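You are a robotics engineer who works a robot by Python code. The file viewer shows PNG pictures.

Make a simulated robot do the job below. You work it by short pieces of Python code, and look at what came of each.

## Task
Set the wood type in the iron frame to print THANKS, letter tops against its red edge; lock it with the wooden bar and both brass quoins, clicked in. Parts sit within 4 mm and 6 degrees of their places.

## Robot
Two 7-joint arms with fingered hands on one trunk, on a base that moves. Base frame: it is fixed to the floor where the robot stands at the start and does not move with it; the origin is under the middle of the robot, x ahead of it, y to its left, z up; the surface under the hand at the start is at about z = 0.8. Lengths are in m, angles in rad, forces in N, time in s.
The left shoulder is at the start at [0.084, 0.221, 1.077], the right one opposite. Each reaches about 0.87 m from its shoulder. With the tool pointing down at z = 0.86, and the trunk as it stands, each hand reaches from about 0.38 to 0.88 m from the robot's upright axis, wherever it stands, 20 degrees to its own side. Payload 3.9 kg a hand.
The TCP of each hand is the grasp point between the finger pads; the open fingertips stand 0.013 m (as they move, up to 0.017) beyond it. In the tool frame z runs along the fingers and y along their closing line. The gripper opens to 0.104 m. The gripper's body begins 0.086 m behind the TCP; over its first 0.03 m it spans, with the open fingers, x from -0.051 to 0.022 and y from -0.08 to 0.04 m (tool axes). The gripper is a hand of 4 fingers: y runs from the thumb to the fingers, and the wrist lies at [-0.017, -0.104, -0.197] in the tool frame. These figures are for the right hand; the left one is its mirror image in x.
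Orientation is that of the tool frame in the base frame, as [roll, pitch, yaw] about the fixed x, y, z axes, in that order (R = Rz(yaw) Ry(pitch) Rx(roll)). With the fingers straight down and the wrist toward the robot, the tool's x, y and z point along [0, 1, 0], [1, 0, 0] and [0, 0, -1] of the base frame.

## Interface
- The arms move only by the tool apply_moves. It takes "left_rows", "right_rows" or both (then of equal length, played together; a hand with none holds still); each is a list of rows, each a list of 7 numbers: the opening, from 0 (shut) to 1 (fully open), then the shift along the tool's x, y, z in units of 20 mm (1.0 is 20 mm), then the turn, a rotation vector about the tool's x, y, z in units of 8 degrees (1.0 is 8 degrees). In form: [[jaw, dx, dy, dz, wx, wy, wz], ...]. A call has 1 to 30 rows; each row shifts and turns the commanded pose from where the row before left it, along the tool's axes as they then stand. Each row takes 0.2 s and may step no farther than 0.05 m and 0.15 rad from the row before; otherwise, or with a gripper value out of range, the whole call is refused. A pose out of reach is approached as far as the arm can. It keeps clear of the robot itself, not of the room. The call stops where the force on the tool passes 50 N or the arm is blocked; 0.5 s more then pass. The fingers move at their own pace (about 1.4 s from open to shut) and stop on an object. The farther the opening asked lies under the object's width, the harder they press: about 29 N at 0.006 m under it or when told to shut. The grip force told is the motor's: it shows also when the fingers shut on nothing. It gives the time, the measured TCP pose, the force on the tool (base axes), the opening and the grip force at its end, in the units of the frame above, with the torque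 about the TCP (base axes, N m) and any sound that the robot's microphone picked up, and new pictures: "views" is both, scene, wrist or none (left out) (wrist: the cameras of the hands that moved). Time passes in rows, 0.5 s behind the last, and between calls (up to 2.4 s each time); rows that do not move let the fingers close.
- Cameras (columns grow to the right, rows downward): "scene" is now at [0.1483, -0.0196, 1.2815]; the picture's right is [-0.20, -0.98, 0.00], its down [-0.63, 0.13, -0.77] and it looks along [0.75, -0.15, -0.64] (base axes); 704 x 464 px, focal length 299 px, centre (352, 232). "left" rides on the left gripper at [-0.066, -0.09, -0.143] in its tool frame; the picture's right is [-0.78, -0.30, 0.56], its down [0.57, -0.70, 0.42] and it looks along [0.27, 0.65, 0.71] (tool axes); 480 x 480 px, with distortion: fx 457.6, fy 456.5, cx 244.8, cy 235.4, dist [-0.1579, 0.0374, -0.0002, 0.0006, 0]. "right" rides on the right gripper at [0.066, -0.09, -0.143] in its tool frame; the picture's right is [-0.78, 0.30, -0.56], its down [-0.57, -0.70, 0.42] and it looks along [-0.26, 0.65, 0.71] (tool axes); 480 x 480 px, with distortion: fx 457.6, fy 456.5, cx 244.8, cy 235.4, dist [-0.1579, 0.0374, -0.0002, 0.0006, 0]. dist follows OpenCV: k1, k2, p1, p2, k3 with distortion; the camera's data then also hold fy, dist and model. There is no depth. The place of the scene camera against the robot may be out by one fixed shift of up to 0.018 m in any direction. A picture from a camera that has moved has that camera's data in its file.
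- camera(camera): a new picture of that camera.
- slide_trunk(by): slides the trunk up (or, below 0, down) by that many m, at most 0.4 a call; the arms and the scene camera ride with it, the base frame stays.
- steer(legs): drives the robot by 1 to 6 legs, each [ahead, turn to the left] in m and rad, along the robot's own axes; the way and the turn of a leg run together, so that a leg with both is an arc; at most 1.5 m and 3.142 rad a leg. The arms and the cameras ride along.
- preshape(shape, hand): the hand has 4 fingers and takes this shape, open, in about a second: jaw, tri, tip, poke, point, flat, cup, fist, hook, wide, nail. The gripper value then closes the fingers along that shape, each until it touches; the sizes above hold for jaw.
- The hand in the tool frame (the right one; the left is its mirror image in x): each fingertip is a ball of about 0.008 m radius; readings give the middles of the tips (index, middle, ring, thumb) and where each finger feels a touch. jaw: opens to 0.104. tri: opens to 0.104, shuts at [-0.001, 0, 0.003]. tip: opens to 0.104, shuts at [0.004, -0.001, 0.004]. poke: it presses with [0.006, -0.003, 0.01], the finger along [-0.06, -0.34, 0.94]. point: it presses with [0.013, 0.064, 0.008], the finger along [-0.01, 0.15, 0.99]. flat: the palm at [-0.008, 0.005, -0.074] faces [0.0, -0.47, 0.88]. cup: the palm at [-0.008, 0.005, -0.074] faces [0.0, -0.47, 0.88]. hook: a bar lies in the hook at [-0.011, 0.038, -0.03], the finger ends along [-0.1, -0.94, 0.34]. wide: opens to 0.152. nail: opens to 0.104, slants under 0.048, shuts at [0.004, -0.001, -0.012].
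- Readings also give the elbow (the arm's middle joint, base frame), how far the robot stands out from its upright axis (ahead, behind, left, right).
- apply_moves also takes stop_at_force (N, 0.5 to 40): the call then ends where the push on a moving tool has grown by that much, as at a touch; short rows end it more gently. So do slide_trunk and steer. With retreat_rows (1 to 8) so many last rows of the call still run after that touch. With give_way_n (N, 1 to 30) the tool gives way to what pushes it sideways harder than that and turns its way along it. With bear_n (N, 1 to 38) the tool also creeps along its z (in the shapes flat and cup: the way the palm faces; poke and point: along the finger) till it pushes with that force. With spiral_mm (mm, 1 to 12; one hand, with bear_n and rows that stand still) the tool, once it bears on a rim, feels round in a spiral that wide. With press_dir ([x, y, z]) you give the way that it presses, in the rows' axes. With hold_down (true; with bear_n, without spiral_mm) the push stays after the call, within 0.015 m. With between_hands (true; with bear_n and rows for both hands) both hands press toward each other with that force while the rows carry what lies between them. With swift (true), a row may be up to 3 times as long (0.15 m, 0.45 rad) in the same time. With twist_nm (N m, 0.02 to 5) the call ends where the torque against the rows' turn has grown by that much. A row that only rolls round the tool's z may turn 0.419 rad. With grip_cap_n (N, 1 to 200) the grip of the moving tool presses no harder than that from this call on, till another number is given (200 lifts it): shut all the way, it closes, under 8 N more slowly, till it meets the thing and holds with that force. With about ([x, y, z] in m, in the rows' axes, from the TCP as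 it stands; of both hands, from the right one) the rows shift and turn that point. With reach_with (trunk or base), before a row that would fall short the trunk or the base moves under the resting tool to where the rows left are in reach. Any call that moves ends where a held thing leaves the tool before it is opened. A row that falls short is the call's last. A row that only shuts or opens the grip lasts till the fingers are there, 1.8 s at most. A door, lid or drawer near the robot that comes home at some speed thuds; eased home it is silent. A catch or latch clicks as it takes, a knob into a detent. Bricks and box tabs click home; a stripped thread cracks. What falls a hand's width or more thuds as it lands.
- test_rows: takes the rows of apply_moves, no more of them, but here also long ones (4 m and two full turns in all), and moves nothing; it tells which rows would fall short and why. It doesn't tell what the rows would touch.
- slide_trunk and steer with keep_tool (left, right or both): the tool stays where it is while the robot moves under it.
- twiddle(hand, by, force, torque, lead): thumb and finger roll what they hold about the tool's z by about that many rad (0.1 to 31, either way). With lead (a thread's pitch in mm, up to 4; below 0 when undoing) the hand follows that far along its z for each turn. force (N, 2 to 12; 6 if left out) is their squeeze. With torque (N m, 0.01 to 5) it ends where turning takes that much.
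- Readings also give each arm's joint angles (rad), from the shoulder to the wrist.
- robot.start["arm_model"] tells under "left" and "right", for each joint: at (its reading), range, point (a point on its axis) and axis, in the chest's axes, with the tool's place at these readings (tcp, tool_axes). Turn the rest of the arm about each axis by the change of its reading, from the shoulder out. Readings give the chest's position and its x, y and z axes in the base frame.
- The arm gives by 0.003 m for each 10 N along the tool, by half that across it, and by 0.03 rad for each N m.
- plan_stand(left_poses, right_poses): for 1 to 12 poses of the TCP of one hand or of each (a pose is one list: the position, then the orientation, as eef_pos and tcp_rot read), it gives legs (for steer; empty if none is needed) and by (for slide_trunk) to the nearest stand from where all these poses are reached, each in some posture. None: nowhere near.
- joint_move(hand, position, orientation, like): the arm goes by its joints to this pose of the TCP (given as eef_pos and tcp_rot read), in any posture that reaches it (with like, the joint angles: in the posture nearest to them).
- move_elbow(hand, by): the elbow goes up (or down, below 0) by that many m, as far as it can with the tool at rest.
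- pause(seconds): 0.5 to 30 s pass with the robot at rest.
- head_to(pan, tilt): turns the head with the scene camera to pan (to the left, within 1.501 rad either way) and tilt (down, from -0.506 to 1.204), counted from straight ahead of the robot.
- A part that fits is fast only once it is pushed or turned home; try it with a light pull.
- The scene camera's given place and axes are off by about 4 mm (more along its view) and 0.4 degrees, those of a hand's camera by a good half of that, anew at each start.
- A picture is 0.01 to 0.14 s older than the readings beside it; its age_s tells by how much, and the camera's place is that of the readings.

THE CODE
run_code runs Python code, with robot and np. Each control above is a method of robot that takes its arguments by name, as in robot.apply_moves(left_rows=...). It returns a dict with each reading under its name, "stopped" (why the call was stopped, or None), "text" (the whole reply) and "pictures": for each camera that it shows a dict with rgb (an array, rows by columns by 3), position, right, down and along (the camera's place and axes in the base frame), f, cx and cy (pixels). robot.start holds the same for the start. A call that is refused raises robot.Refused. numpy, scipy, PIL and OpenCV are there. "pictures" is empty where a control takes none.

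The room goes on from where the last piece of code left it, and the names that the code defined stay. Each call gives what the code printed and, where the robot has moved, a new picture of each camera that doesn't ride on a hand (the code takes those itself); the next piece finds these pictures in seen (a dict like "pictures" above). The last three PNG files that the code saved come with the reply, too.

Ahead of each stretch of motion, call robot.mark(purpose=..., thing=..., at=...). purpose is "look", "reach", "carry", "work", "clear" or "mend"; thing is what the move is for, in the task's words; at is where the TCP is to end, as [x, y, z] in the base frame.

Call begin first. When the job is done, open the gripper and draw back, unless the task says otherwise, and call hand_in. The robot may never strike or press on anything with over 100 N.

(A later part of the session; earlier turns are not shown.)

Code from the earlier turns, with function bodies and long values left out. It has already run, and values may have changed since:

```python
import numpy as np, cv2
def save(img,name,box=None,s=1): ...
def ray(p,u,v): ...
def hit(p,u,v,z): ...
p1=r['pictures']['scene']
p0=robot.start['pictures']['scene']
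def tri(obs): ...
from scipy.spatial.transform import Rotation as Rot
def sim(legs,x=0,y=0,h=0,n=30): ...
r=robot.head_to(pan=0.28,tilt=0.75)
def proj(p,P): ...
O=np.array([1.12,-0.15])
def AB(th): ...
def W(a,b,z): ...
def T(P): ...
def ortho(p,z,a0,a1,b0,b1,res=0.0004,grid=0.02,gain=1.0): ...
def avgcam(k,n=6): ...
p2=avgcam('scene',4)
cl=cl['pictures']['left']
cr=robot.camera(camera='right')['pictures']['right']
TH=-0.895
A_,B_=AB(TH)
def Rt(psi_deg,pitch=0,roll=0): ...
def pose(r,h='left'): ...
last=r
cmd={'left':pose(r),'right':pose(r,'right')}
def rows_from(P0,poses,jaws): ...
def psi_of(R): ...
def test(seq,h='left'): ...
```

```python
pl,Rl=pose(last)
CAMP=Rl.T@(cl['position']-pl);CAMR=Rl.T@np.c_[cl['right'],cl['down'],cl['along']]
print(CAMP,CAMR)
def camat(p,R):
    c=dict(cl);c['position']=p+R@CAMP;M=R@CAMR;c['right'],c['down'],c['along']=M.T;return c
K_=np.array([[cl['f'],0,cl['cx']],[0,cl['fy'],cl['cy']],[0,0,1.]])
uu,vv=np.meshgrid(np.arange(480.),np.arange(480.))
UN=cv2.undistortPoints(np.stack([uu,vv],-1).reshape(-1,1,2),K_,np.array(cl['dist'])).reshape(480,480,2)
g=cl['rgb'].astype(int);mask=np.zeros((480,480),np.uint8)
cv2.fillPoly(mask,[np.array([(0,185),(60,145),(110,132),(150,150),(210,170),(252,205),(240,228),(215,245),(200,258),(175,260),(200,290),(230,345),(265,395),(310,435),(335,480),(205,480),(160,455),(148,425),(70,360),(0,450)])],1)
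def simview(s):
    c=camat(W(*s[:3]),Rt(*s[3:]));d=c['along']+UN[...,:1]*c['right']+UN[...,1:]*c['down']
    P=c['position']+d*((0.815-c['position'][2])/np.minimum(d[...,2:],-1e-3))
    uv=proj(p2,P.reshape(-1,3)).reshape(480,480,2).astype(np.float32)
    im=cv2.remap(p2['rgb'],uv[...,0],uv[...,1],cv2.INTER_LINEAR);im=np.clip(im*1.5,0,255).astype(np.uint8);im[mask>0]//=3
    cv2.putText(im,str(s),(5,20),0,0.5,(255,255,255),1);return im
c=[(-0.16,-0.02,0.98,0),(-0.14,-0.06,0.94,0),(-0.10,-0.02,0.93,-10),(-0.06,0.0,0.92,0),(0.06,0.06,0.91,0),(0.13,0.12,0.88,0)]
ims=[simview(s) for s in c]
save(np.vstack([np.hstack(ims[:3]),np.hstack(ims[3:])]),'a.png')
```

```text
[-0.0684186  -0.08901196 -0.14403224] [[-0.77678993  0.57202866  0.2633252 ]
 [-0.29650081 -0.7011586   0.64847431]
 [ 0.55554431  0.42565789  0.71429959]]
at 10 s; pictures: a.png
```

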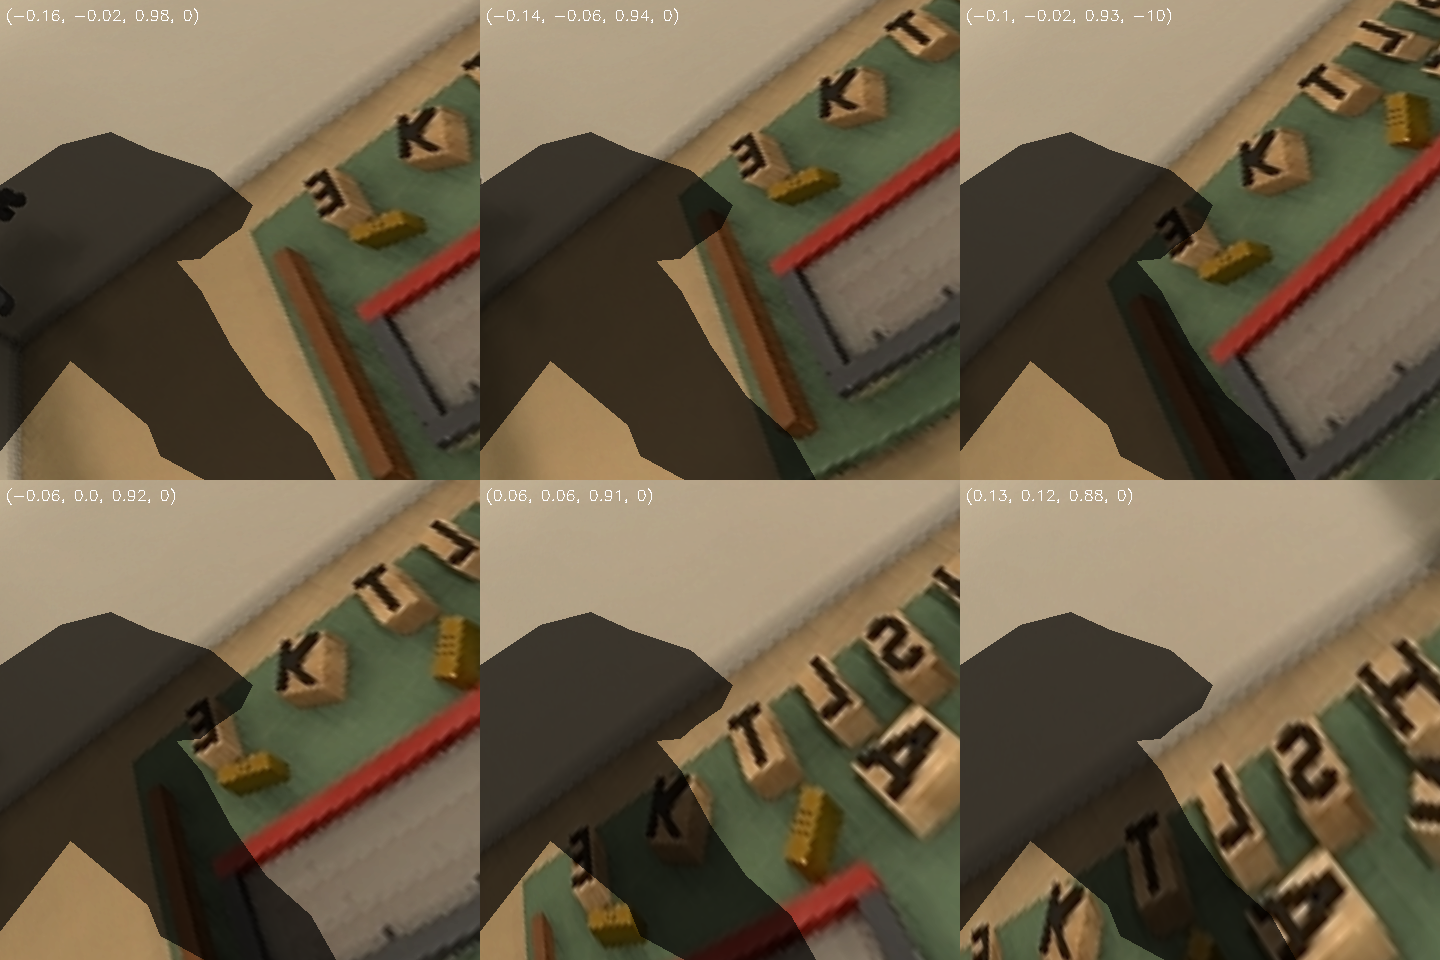

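```python
from scipy.interpolate import PchipInterpolator, CubicSpline
state={'s':np.array([*T(cmd['left'][0]),psi_of(cmd['left'][1]),0,0]),'jaw':1.0}
views=[]
def full(s): 
    s=list(s)+[0]*(6-len(s));return np.array(s,float)
def plan(way,jaw=None,v=0.03,w=7.0,ease=True,nmin=1,jspan=(0,1)):
    pts=np.array([state['s']]+[full(s) for s in way])
    seg=np.maximum(np.linalg.norm(np.diff(pts[:,:3],axis=0),axis=1)/v,np.linalg.norm(np.diff(pts[:,3:],axis=0),axis=1)/w)
    seg=np.maximum(seg,1e-3);t=np.r_[0,np.cumsum(seg)]
    f=PchipInterpolator(t,pts) if len(pts)>2 else (lambda x: pts[0]+np.outer(np.atleast_1d(x)/t[-1],pts[1]-pts[0]))
    n=max(nmin,int(np.ceil(t[-1]))+(1 if ease and t[-1]>2 else 0))
    while True:
        wt=np.ones(n)
        if ease and n>3: wt[0]=wt[-1]=0.5
        u=np.cumsum(wt)/wt.sum();ss=f(u*t[-1])
        poses=[(W(*s[:3]),Rt(*s[3:])) for s in ss]
        j1=state['jaw'] if jaw is None else jaw
        jaws=state['jaw']+(j1-state['jaw'])*np.clip((u-jspan[0])/(jspan[1]-jspan[0]),0,1)
        rows=rows_from(cmd['left'],poses,jaws);a=np.array(rows)
        if np.linalg.norm(a[:,1:4],axis=1).max()*0.02<0.049 and np.linalg.norm(a[:,4:],axis=1).max()*np.radians(8)<0.149: break
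        n+=1
    return rows,ss,j1
def brief(r):
    p,R=pose(r);t=T(p);Rr=Rot.from_matrix(Rt(psi_of(R)).T@R).as_rotvec()
    F=np.array(r['left_contact_force'])
    print('t %.1f a,b,z'%r['time'],(t*1000).round(1),'psi %.2f'%psi_of(R),'tilt',np.degrees(Rr[:2]).round(2),'F(a,b,z)',np.array([F[:2]@A_,F[:2]@B_,F[2]]).round(1),'w',r['left_grip_width'],'gf',r['left_grip_force'],'stop',r['stopped'])
    for l in r['text'].split('\n'):
        k=l.split(':')[0]
        if not (k.startswith('right_') or k in ('time','left_eef_pos','left_tcp_rot','left_contact_force','left_grip_width','left_grip_force','left_shape','trunk travel left (down, up)','robot x, y, heading','stands out','chest position','chest axes','head pan, tilt','left_ft_torque','left_joint angles')): print('   ',l)
def sync(r):
    p,R=pose(r);cmd['left']=(p,R);ps=psi_of(R);ps+=360*np.round((state['s'][3]-ps)/360)
    state['s']=np.array([*T(p),ps,*state['s'][4:]])
def run(rows,ss,j1,**kw):
    global last
    for i in range(0,len(rows),30):
        last=robot.apply_moves(left_rows=rows[i:i+30],**kw)
        if last['stopped']: break
    state['jaw']=j1
    state['s']=np.array(ss[-1]);cmd['left']=(W(*ss[-1][:3]),Rt(*ss[-1][3:]))
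    if last['stopped'] or 'bear_n' in kw or 'give_way_n' in kw: sync(last)
    brief(last);return last
def go(way,jaw=None,v=0.03,w=7.0,ease=True,nmin=1,jspan=(0,1),hold=0,**kw):
    rows,ss,j1=plan(way,jaw,v,w,ease,nmin,jspan)
    rows+=[[j1,0,0,0,0,0,0]]*hold
    return run(rows,ss,j1,**kw)
def snap(n=4):
    c=avgcam('left',n);c['tcp']=pose(last);c['tips']=last['left_fingertips'];views.append(c);return c
def show(c,name,s=2,gain=1.5,box=None):
    save(np.clip(c['rgb']*gain,0,255).astype(np.uint8),name,box,s)
robot.mark(purpose="reach",thing="wood type S",at=W(0.165,0.148,0.825).tolist())
last=robot.preshape(shape='tri',hand='left');brief(last)
go([(-0.14,-0.05,0.94,0)],v=0.035)
show(snap(),'a.png')
```

```text
t 11.3 a,b,z [-233.2   46.3 1039.7] psi 0.58 tilt [0.02 0.06] F(a,b,z) [ 0.2 -0.3 -0.2] w 0.1037 gf 0.0 stop None
    left_fingertips: [[-0.0118, 0.0594, 0.0027], [0.0108, 0.0592, 0.0036], [0.0298, -0.0072, -0.0513], [0.0003, -0.0596, 0.0015]]
    left_elbow: [1.0896, 0.2606, 1.0273]
t 13.0 a,b,z [-139.2  -50.5  941.7] psi 0.18 tilt [-0.03 -0.  ] F(a,b,z) [0.9 0.6 0.2] w 0.1036 gf 0.0 stop None
    left_fingertips: [[-0.0118, 0.0594, 0.0027], [0.0108, 0.0592, 0.0036], [0.0298, -0.0073, -0.0547], [0.0003, -0.0596, 0.0015]]
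    left_elbow: [1.038, 0.3423, 0.9388]
    left joints allow a turn about the tool's z of: [3.491, -2.269]
at 13 s; pictures: scene, a.png
```

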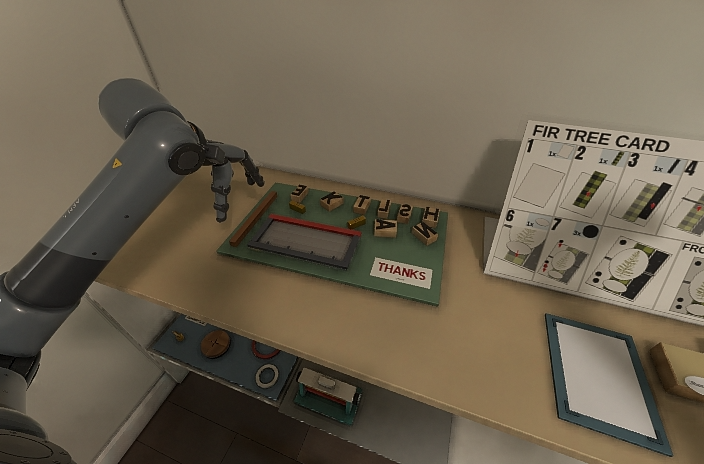

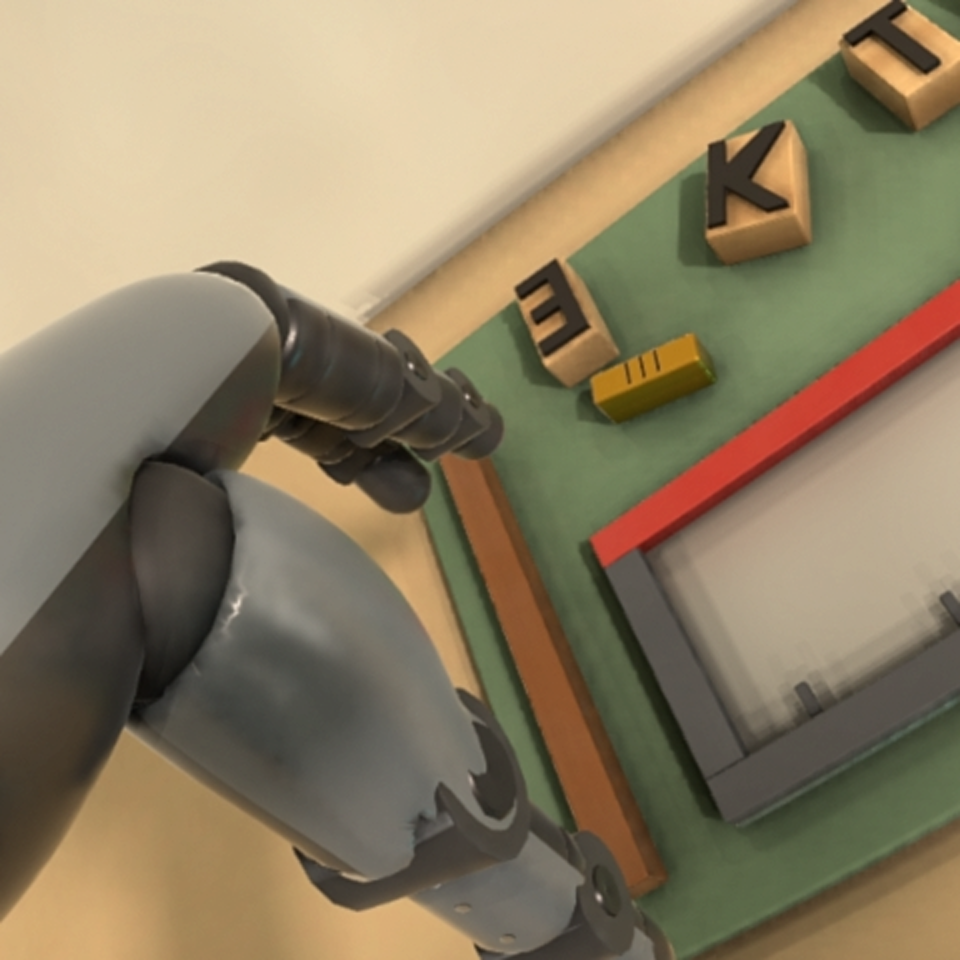

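```python
go([(-0.06,-0.045,0.925,0)],v=0.035)
show(snap(),'a.png')
go([(0.04,-0.01,0.915,0)],v=0.035)
show(snap(),'b.png')
```

```text
t 14.3 a,b,z [-60.9 -44.1 925.3] psi 0.13 tilt [0.26 0.11] F(a,b,z) [-1.   0.9  0.5] w 0.1036 gf 0.1 stop None
    left_fingertips: [[-0.0118, 0.0594, 0.0027], [0.0108, 0.0592, 0.0036], [0.0298, -0.0073, -0.0547], [0.0003, -0.0596, 0.0015]]
    left_elbow: [1.0475, 0.3098, 0.9342]
    left joints allow a turn about the tool's z of: [3.665, -2.094]
t 15.7 a,b,z [ 41.5 -11.7 916.4] psi 0.13 tilt [0.26 0.11] F(a,b,z) [ 0.6 -0.5  0.2] w 0.1036 gf 0.1 stop None
    left_fingertips: [[-0.0118, 0.0594, 0.0027], [0.0108, 0.0592, 0.0036], [0.0298, -0.0073, -0.0547], [0.0003, -0.0596, 0.0015]]
    left_elbow: [1.0581, 0.2263, 0.9382]
    left joints allow a turn about the tool's z of: [3.84, -1.92]
at 16 s; pictures: scene, a.png, b.png
```

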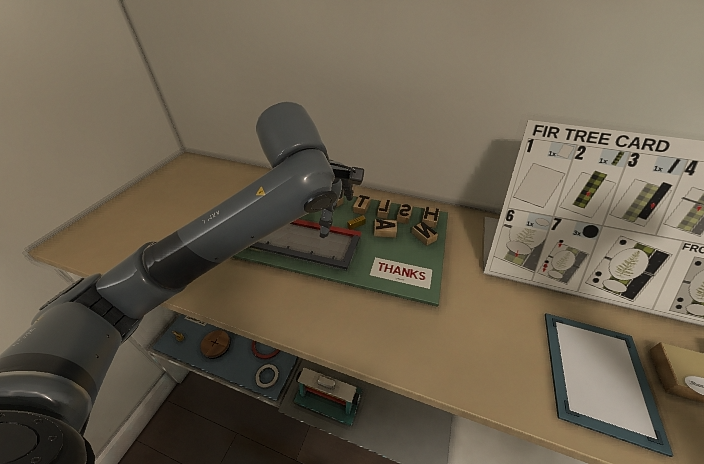

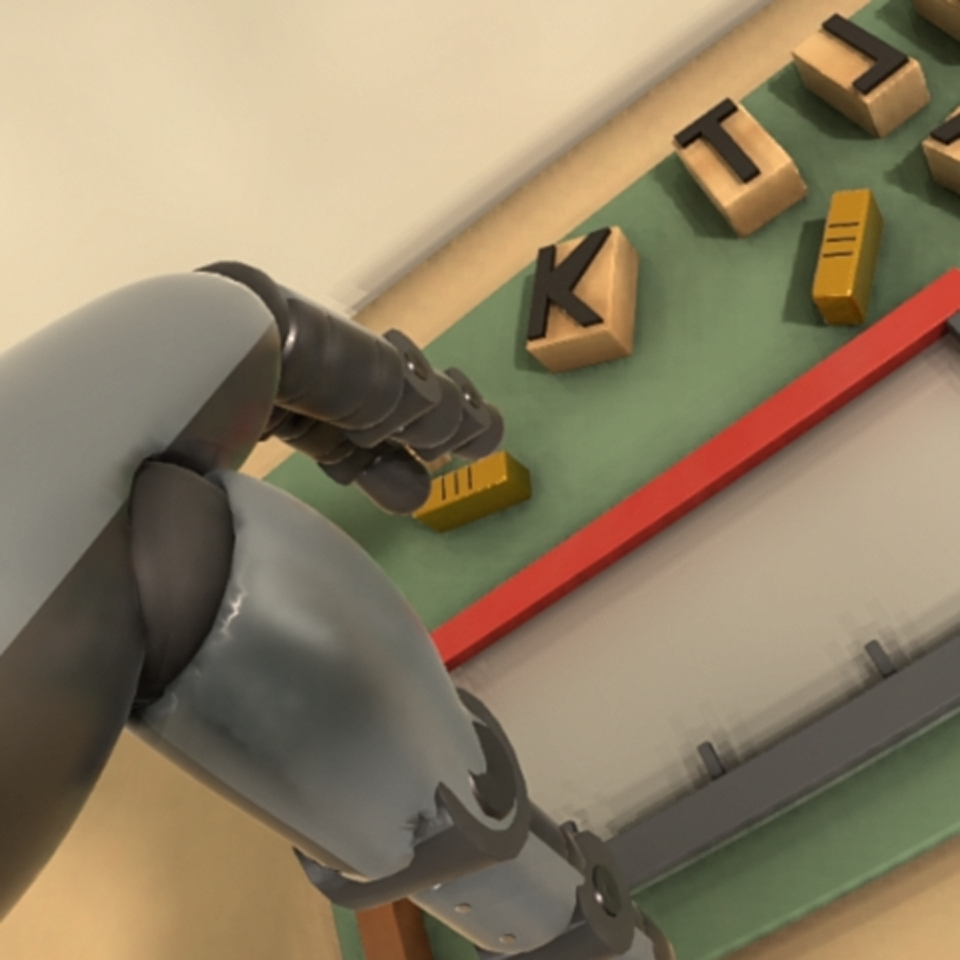

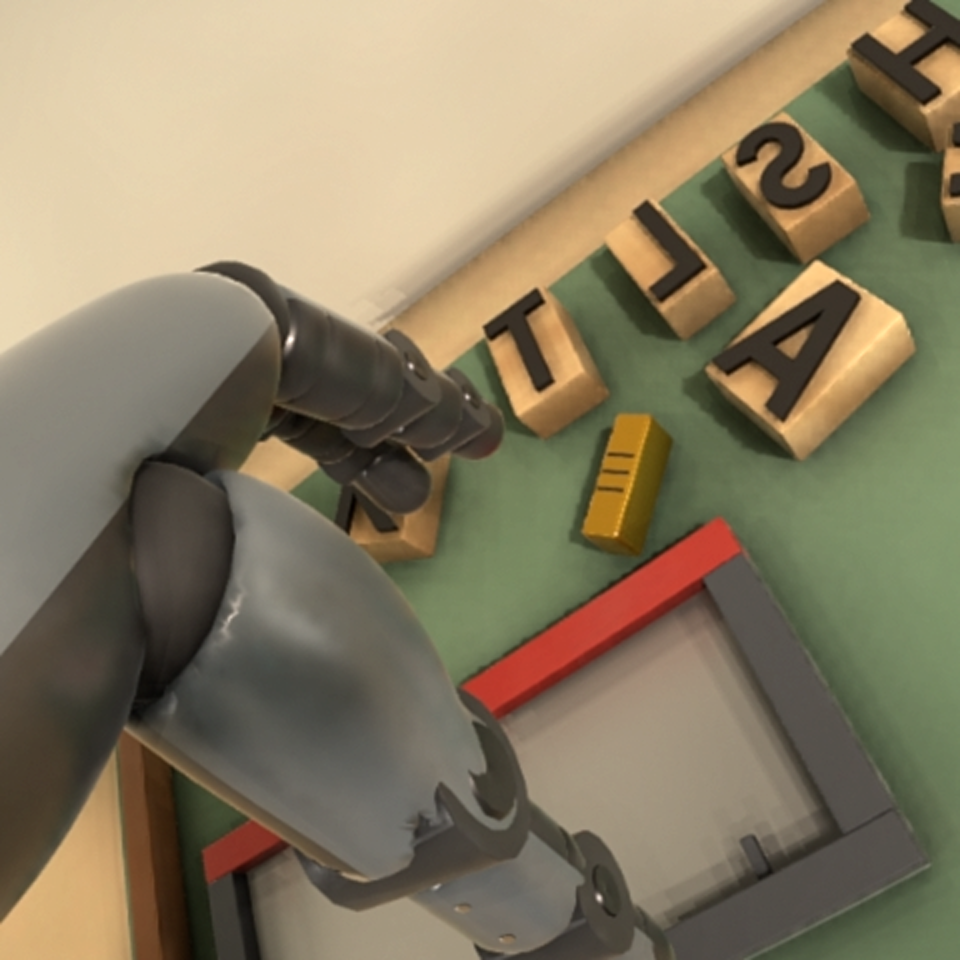

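```python
def tri2(obs,s=2):
    o=[(views[i],(u+0.5)/s-0.5,(v+0.5)/s-0.5) for i,u,v in obs];P=tri(o)
    e=[np.linalg.norm(proj(p,P)[0]-[u,v]).round(2) for p,u,v in o];return (T(P)*1000).round(1),e
for n,o in {'red farL':[(0,590,540),(2,204,853)],'red nearL':[(0,605,568),(2,208,883)],'Tfoot1':[(0,925,73),(1,744,182),(2,536,391)],'Tfoot2':[(0,941,62),(1,760,172),(2,554,382)],
 'T bot corner':[(0,916,130),(1,741,236),(2,542,437)],'T top corner':[(0,906,95),(1,723,206),(2,517,416)],'T bot corner2':[(1,807,191),(2,609,392)],
 'Kstem':[(0,709,228),(1,529,339)],'Kbot':[(0,811,242),(1,632,353),(2,433,555)],'Kbot2':[(0,727,264),(1,555,373)],
 'q2 top far':[(1,834,192),(2,618,414)],'q2 top far2':[(1,869,188),(2,650,414)],'q2 top near':[(1,812,293),(2,583,535)],'q2 top near2':[(1,851,293),(2,619,539)],'q2 bot':[(1,864,323),(2,640,553)],'q2 bot far':[(1,883,222),(2,672,439)],
 'lug2 tip':[(0,945,594),(1,704,744)],'inner R':[(1,947,321),(2,703,578)],'L bot':[(1,880,138),(2,685,339)],'L bot2':[(1,929,98),(2,735,297)],'q1 bot':[(0,717,379),(1,531,496)],'q1 top':[(0,694,333),(1,502,451)]}.items():
    print(n,*tri2(o))
show(views[0],'a.png',5,1.6,(240,110,480,330))
show(views[0],'b.png',5,1.6,(260,250,480,480))
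show(views[2],'c.png',5,1.4,(230,0,480,290))
```

```text
red farL [-145.1   41.6  824.2] [np.float64(1.52), np.float64(1.39)]
red nearL [-144.8   29.1  824.1] [np.float64(0.68), np.float64(0.6)]
Tfoot1 [ 52.7 120.2 834.5] [np.float64(1.12), np.float64(1.31), np.float64(0.98)]
Tfoot2 [ 59.6 119.6 834.2] [np.float64(1.5), np.float64(0.9), np.float64(1.67)]
T bot corner [ 41.8 118.9 814.4] [np.float64(0.89), np.float64(1.21), np.float64(0.82)]
T top corner [ 41.9 117.8 833.3] [np.float64(1.22), np.float64(0.98), np.float64(1.51)]
T bot corner2 [ 71.4 116.2 815.4] [np.float64(0.34), np.float64(0.38)]
Kstem [-45.  129.2 828.9] [np.float64(0.02), np.float64(0.02)]
Kbot [-16.9 104.7 813.4] [np.float64(1.3), np.float64(1.5), np.float64(1.33)]
Kbot2 [-46.8 126.9 808.2] [np.float64(0.58), np.float64(0.59)]
q2 top far [ 73.1  90.4 833.3] [np.float64(0.62), np.float64(0.68)]
q2 top far2 [ 81.9  82.7 833.1] [np.float64(0.54), np.float64(0.6)]
q2 top near [ 44.9  58.4 834.9] [np.float64(1.69), np.float64(1.76)]
q2 top near2 [ 54.   50.8 833.1] [np.float64(1.59), np.float64(1.65)]
q2 bot [ 53.9  53.2 814.5] [np.float64(0.13), np.float64(0.16)]
q2 bot far [ 81.8  82.3 815.7] [np.float64(0.17), np.float64(0.21)]
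lug2 tip [-57.9 -38.7 815.4] [np.float64(0.02), np.float64(0.03)]
inner R [ 70.   25.9 828.1] [np.float64(0.5), np.float64(0.54)]
L bot [104.1 116.  814.7] [np.float64(0.61), np.float64(0.67)]
L bot2 [126.5 116.4 816.2] [np.float64(0.26), np.float64(0.31)]
q1 bot [-77.   80.  810.3] [np.float64(0.38), np.float64(0.37)]
q1 top [-73.7  89.4 829.2] [np.float64(0.25), np.float64(0.26)]
at 16 s; pictures: a.png, b.png, c.png
```

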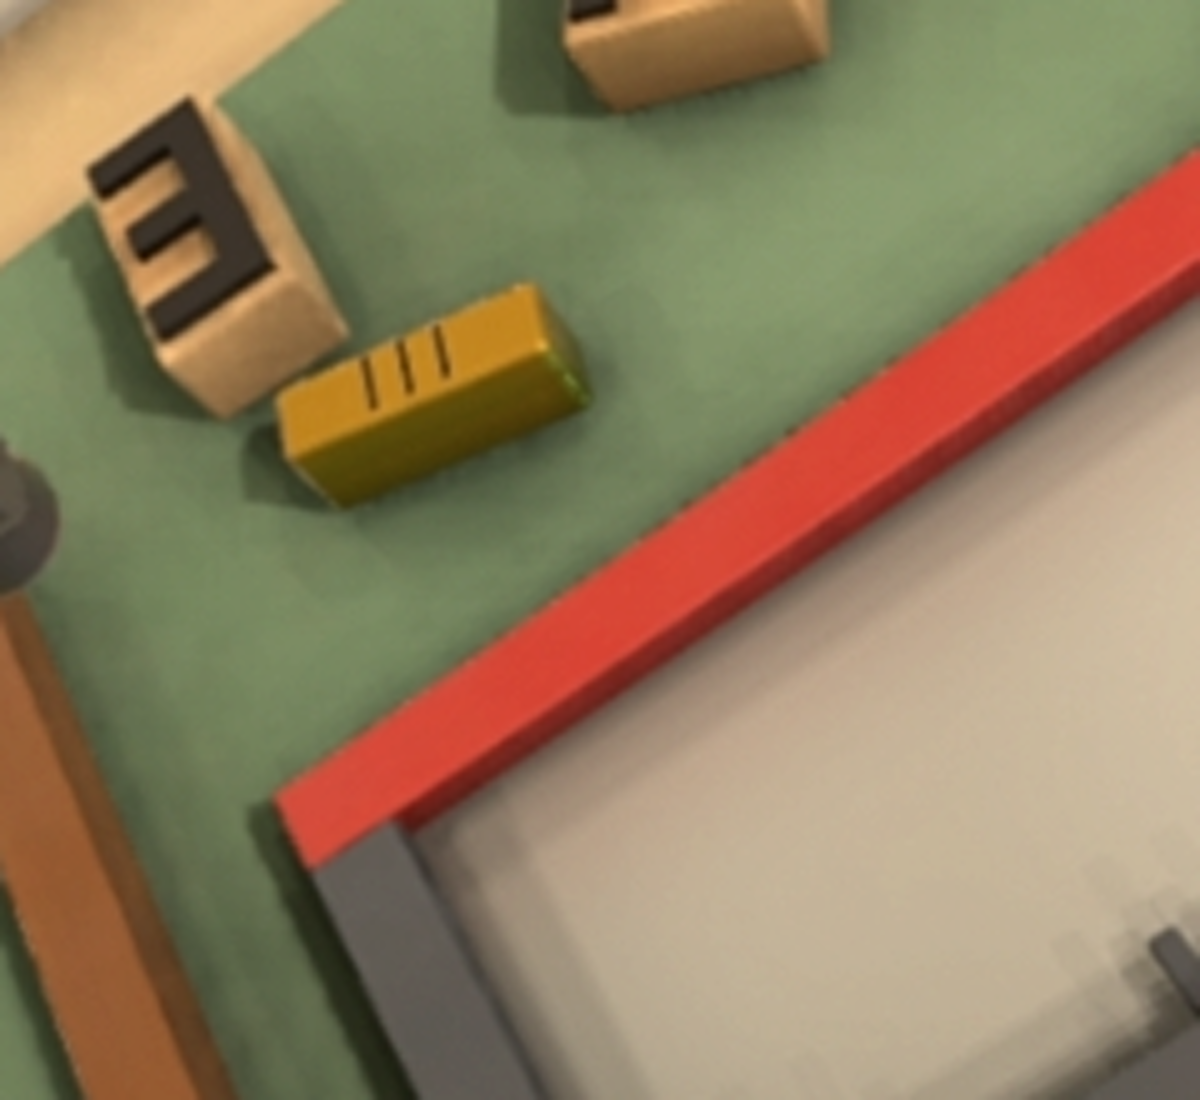

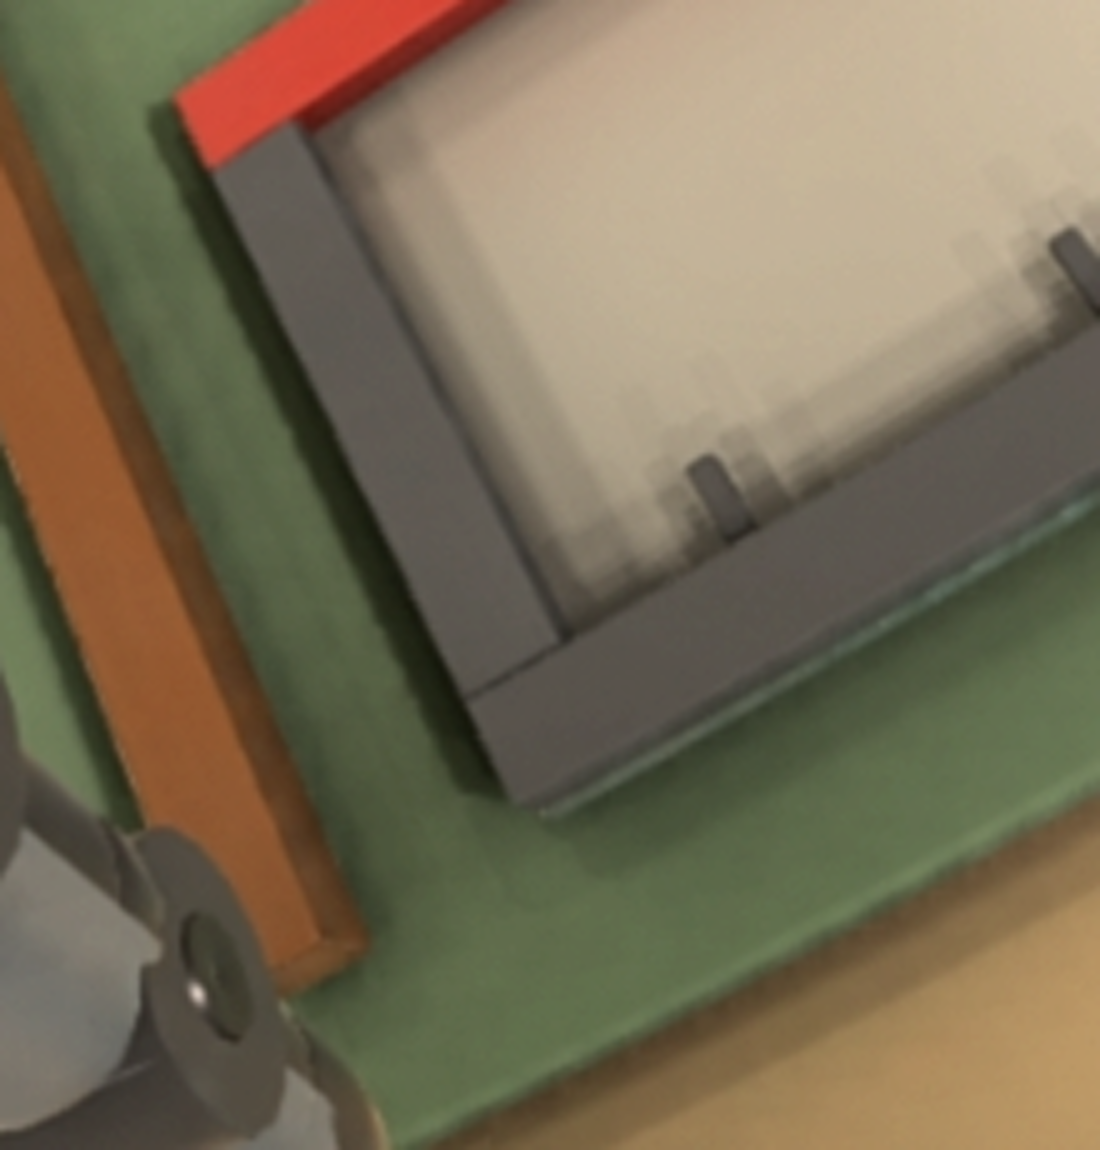

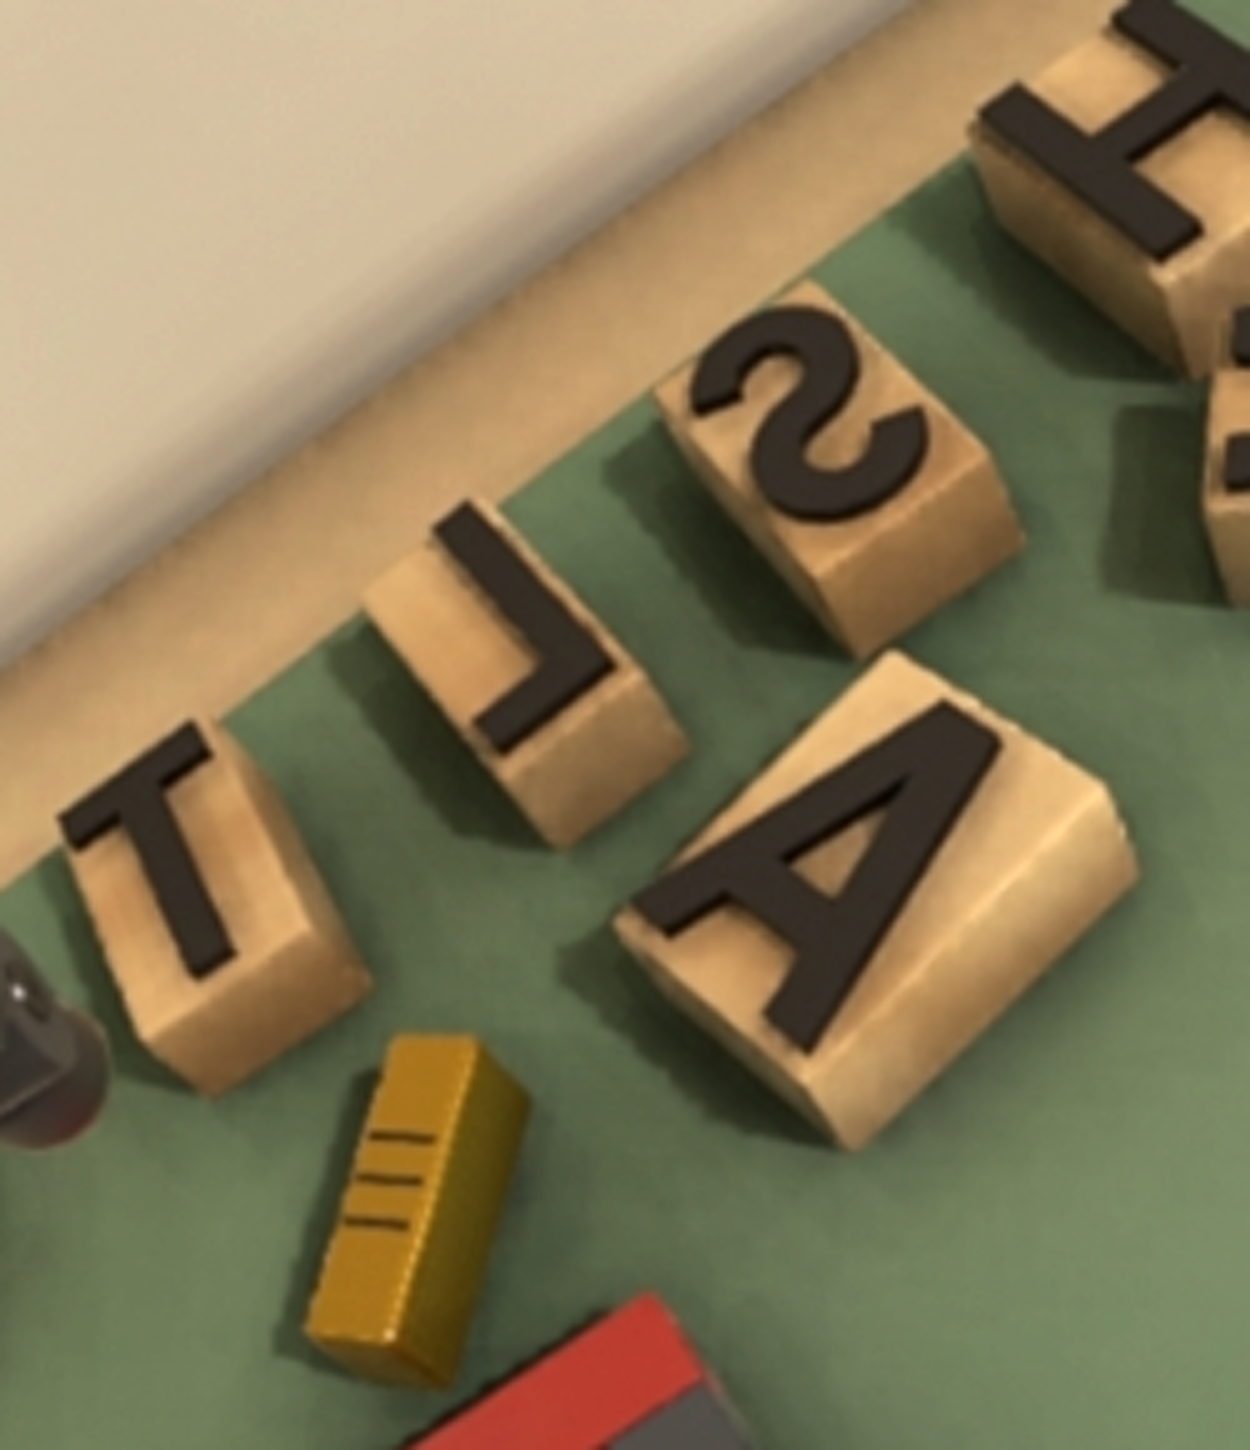

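```python
go([(0.125,0.055,0.90,0)],v=0.035)
show(snap(),'a.png')
for c in views:
    p,R=c['tcp'];print((R.T@(c['position']-p)*1000).round(1),np.degrees(Rot.from_matrix(CAMR.T@R.T@np.c_[c['right'],c['down'],c['along']]).as_rotvec()).round(2))
print(last['text'])
```

```text
t 17.2 a,b,z [126.2  53.9 900.4] psi 0.01 tilt [0.38 0.06] F(a,b,z) [ 0.8 -0.6  0. ] w 0.1036 gf 0.0 stop None
    left_fingertips: [[-0.0118, 0.0594, 0.0027], [0.0108, 0.0592, 0.0036], [0.0298, -0.0073, -0.0547], [0.0003, -0.0596, 0.0015]]
    left_elbow: [1.0451, 0.1314, 0.9447]
    left joints allow a turn about the tool's z of: [2.443, -2.269]
[ -66.5  -89.3 -145.3] [-0.11  0.    0.05]
[ -69.6  -89.3 -144.2] [ 0.05 -0.2   0.  ]
[ -67.6  -91.1 -144.2] [-0.06 -0.07 -0.07]
[ -67.1  -90.3 -142.6] [ 0.09 -0.29 -0.04]
time: 17.2
left_eef_pos: [1.0552, -0.271, 0.9004]
left_tcp_rot: [-3.135, -0.001, 0.676]
left_contact_force: [-1.0, 0.0, 0.0]
left_ft_torque: [0.0, 0.02, 0.03]
left_grip_width: 0.1036
left_grip_force: 0.0
left_shape: tri
left_fingertips: [[-0.0118, 0.0594, 0.0027], [0.0108, 0.0592, 0.0036], [0.0298, -0.0073, -0.0547], [0.0003, -0.0596, 0.0015]]
left_joint angles: [0.862, 0.641, -0.668, 1.854, 0.578, -1.618, 0.934]
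left_elbow: [1.0451, 0.1314, 0.9447]
right_eef_pos: [0.5867, -0.4483, 1.057]
right_tcp_rot: [3.141, 0.0, 0.685]
right_contact_force: [0.9, 0.1, -0.4]
right_ft_torque: [0.01, -0.03, 0.0]
right_grip_width: 0.1036
right_grip_force: 0.0
right_shape: jaw
right_fingertips: [[0.0113, 0.0591, 0.0025], [-0.0103, 0.0598, 0.0036], [-0.0354, 0.0598, 0.0006], [0.0, -0.0605, 0.0007]]
right_joint angles: [-0.016, 1.511, 0.565, 2.213, 1.478, -1.522, 0.606]
right_elbow: [0.244, -0.2399, 1.0672]
left joints allow a turn about the tool's z of: [2.443, -2.269]
trunk travel left (down, up): [-0.524, 0.416]
robot x, y, heading: [0.5793, 0.1579, -0.886]
stands out: [0.71, 0.239, 0.42, 0.581]
chest position: [0.579, 0.1571, 1.0717]
chest axes: [[0.633, -0.7741, -0.0001], [0.7741, 0.633, 0.0], [0.0001, 0.0, 1.0]]
head pan, tilt: [0.278, 0.75]
at 17 s; pictures: scene, a.png
```

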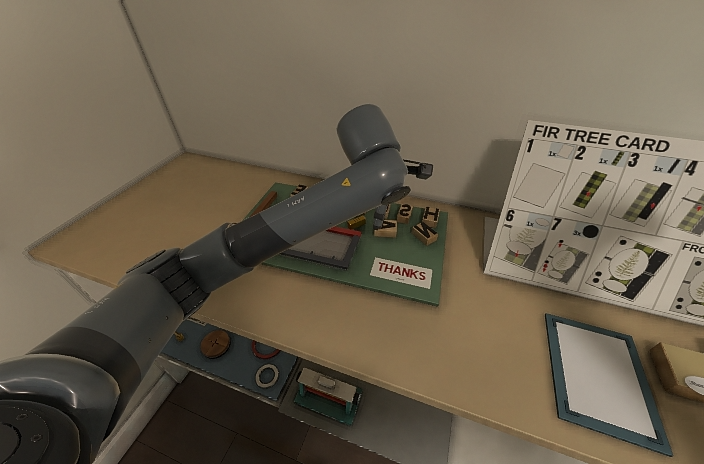

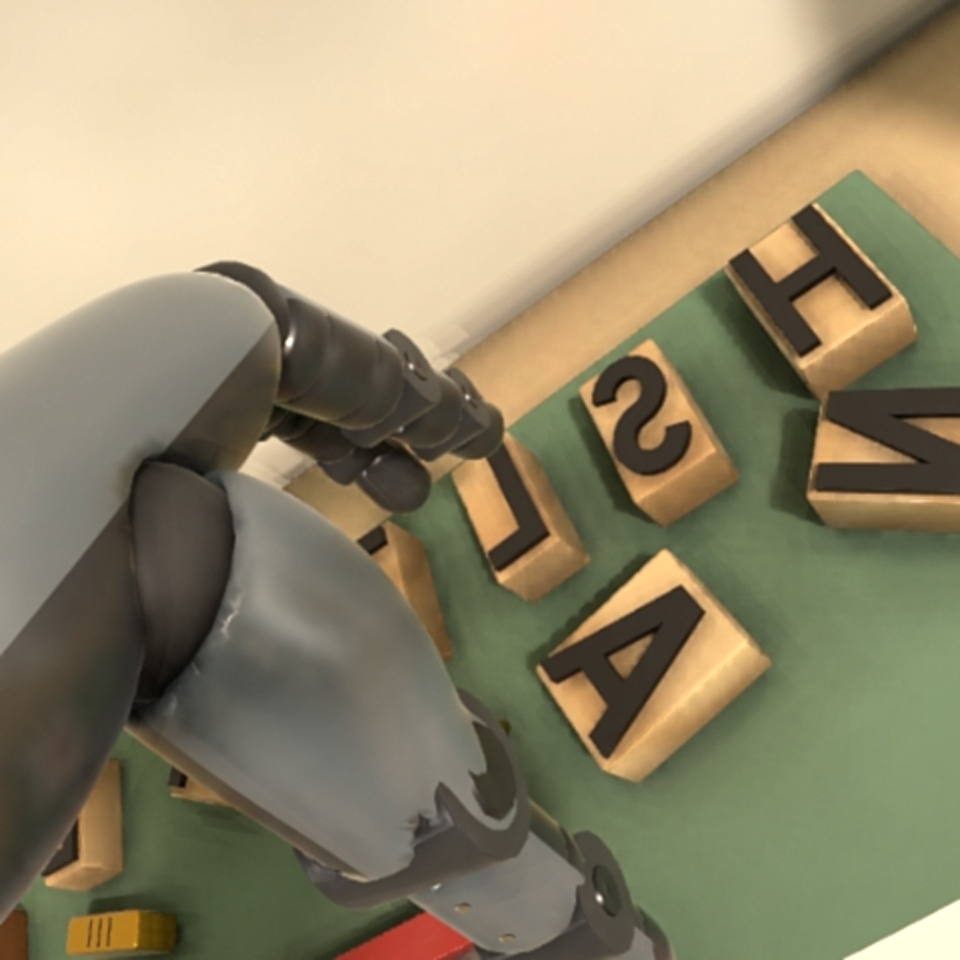

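```python
im=ortho(views[3],0.8345,0.09,0.26,0.04,0.18,res=0.00015,grid=0.01,gain=1.4);save(im,'a.png')
im=ortho(views[1],0.8345,-0.13,0.11,0.03,0.18,res=0.0002,grid=0.01,gain=1.4);save(im,'b.png')
im=ortho(views[0],0.824,-0.22,0.02,-0.10,0.13,res=0.00022,grid=0.01,gain=1.4);save(im,'c.png')
```

```text
at 17 s; pictures: a.png, b.png, c.png
```

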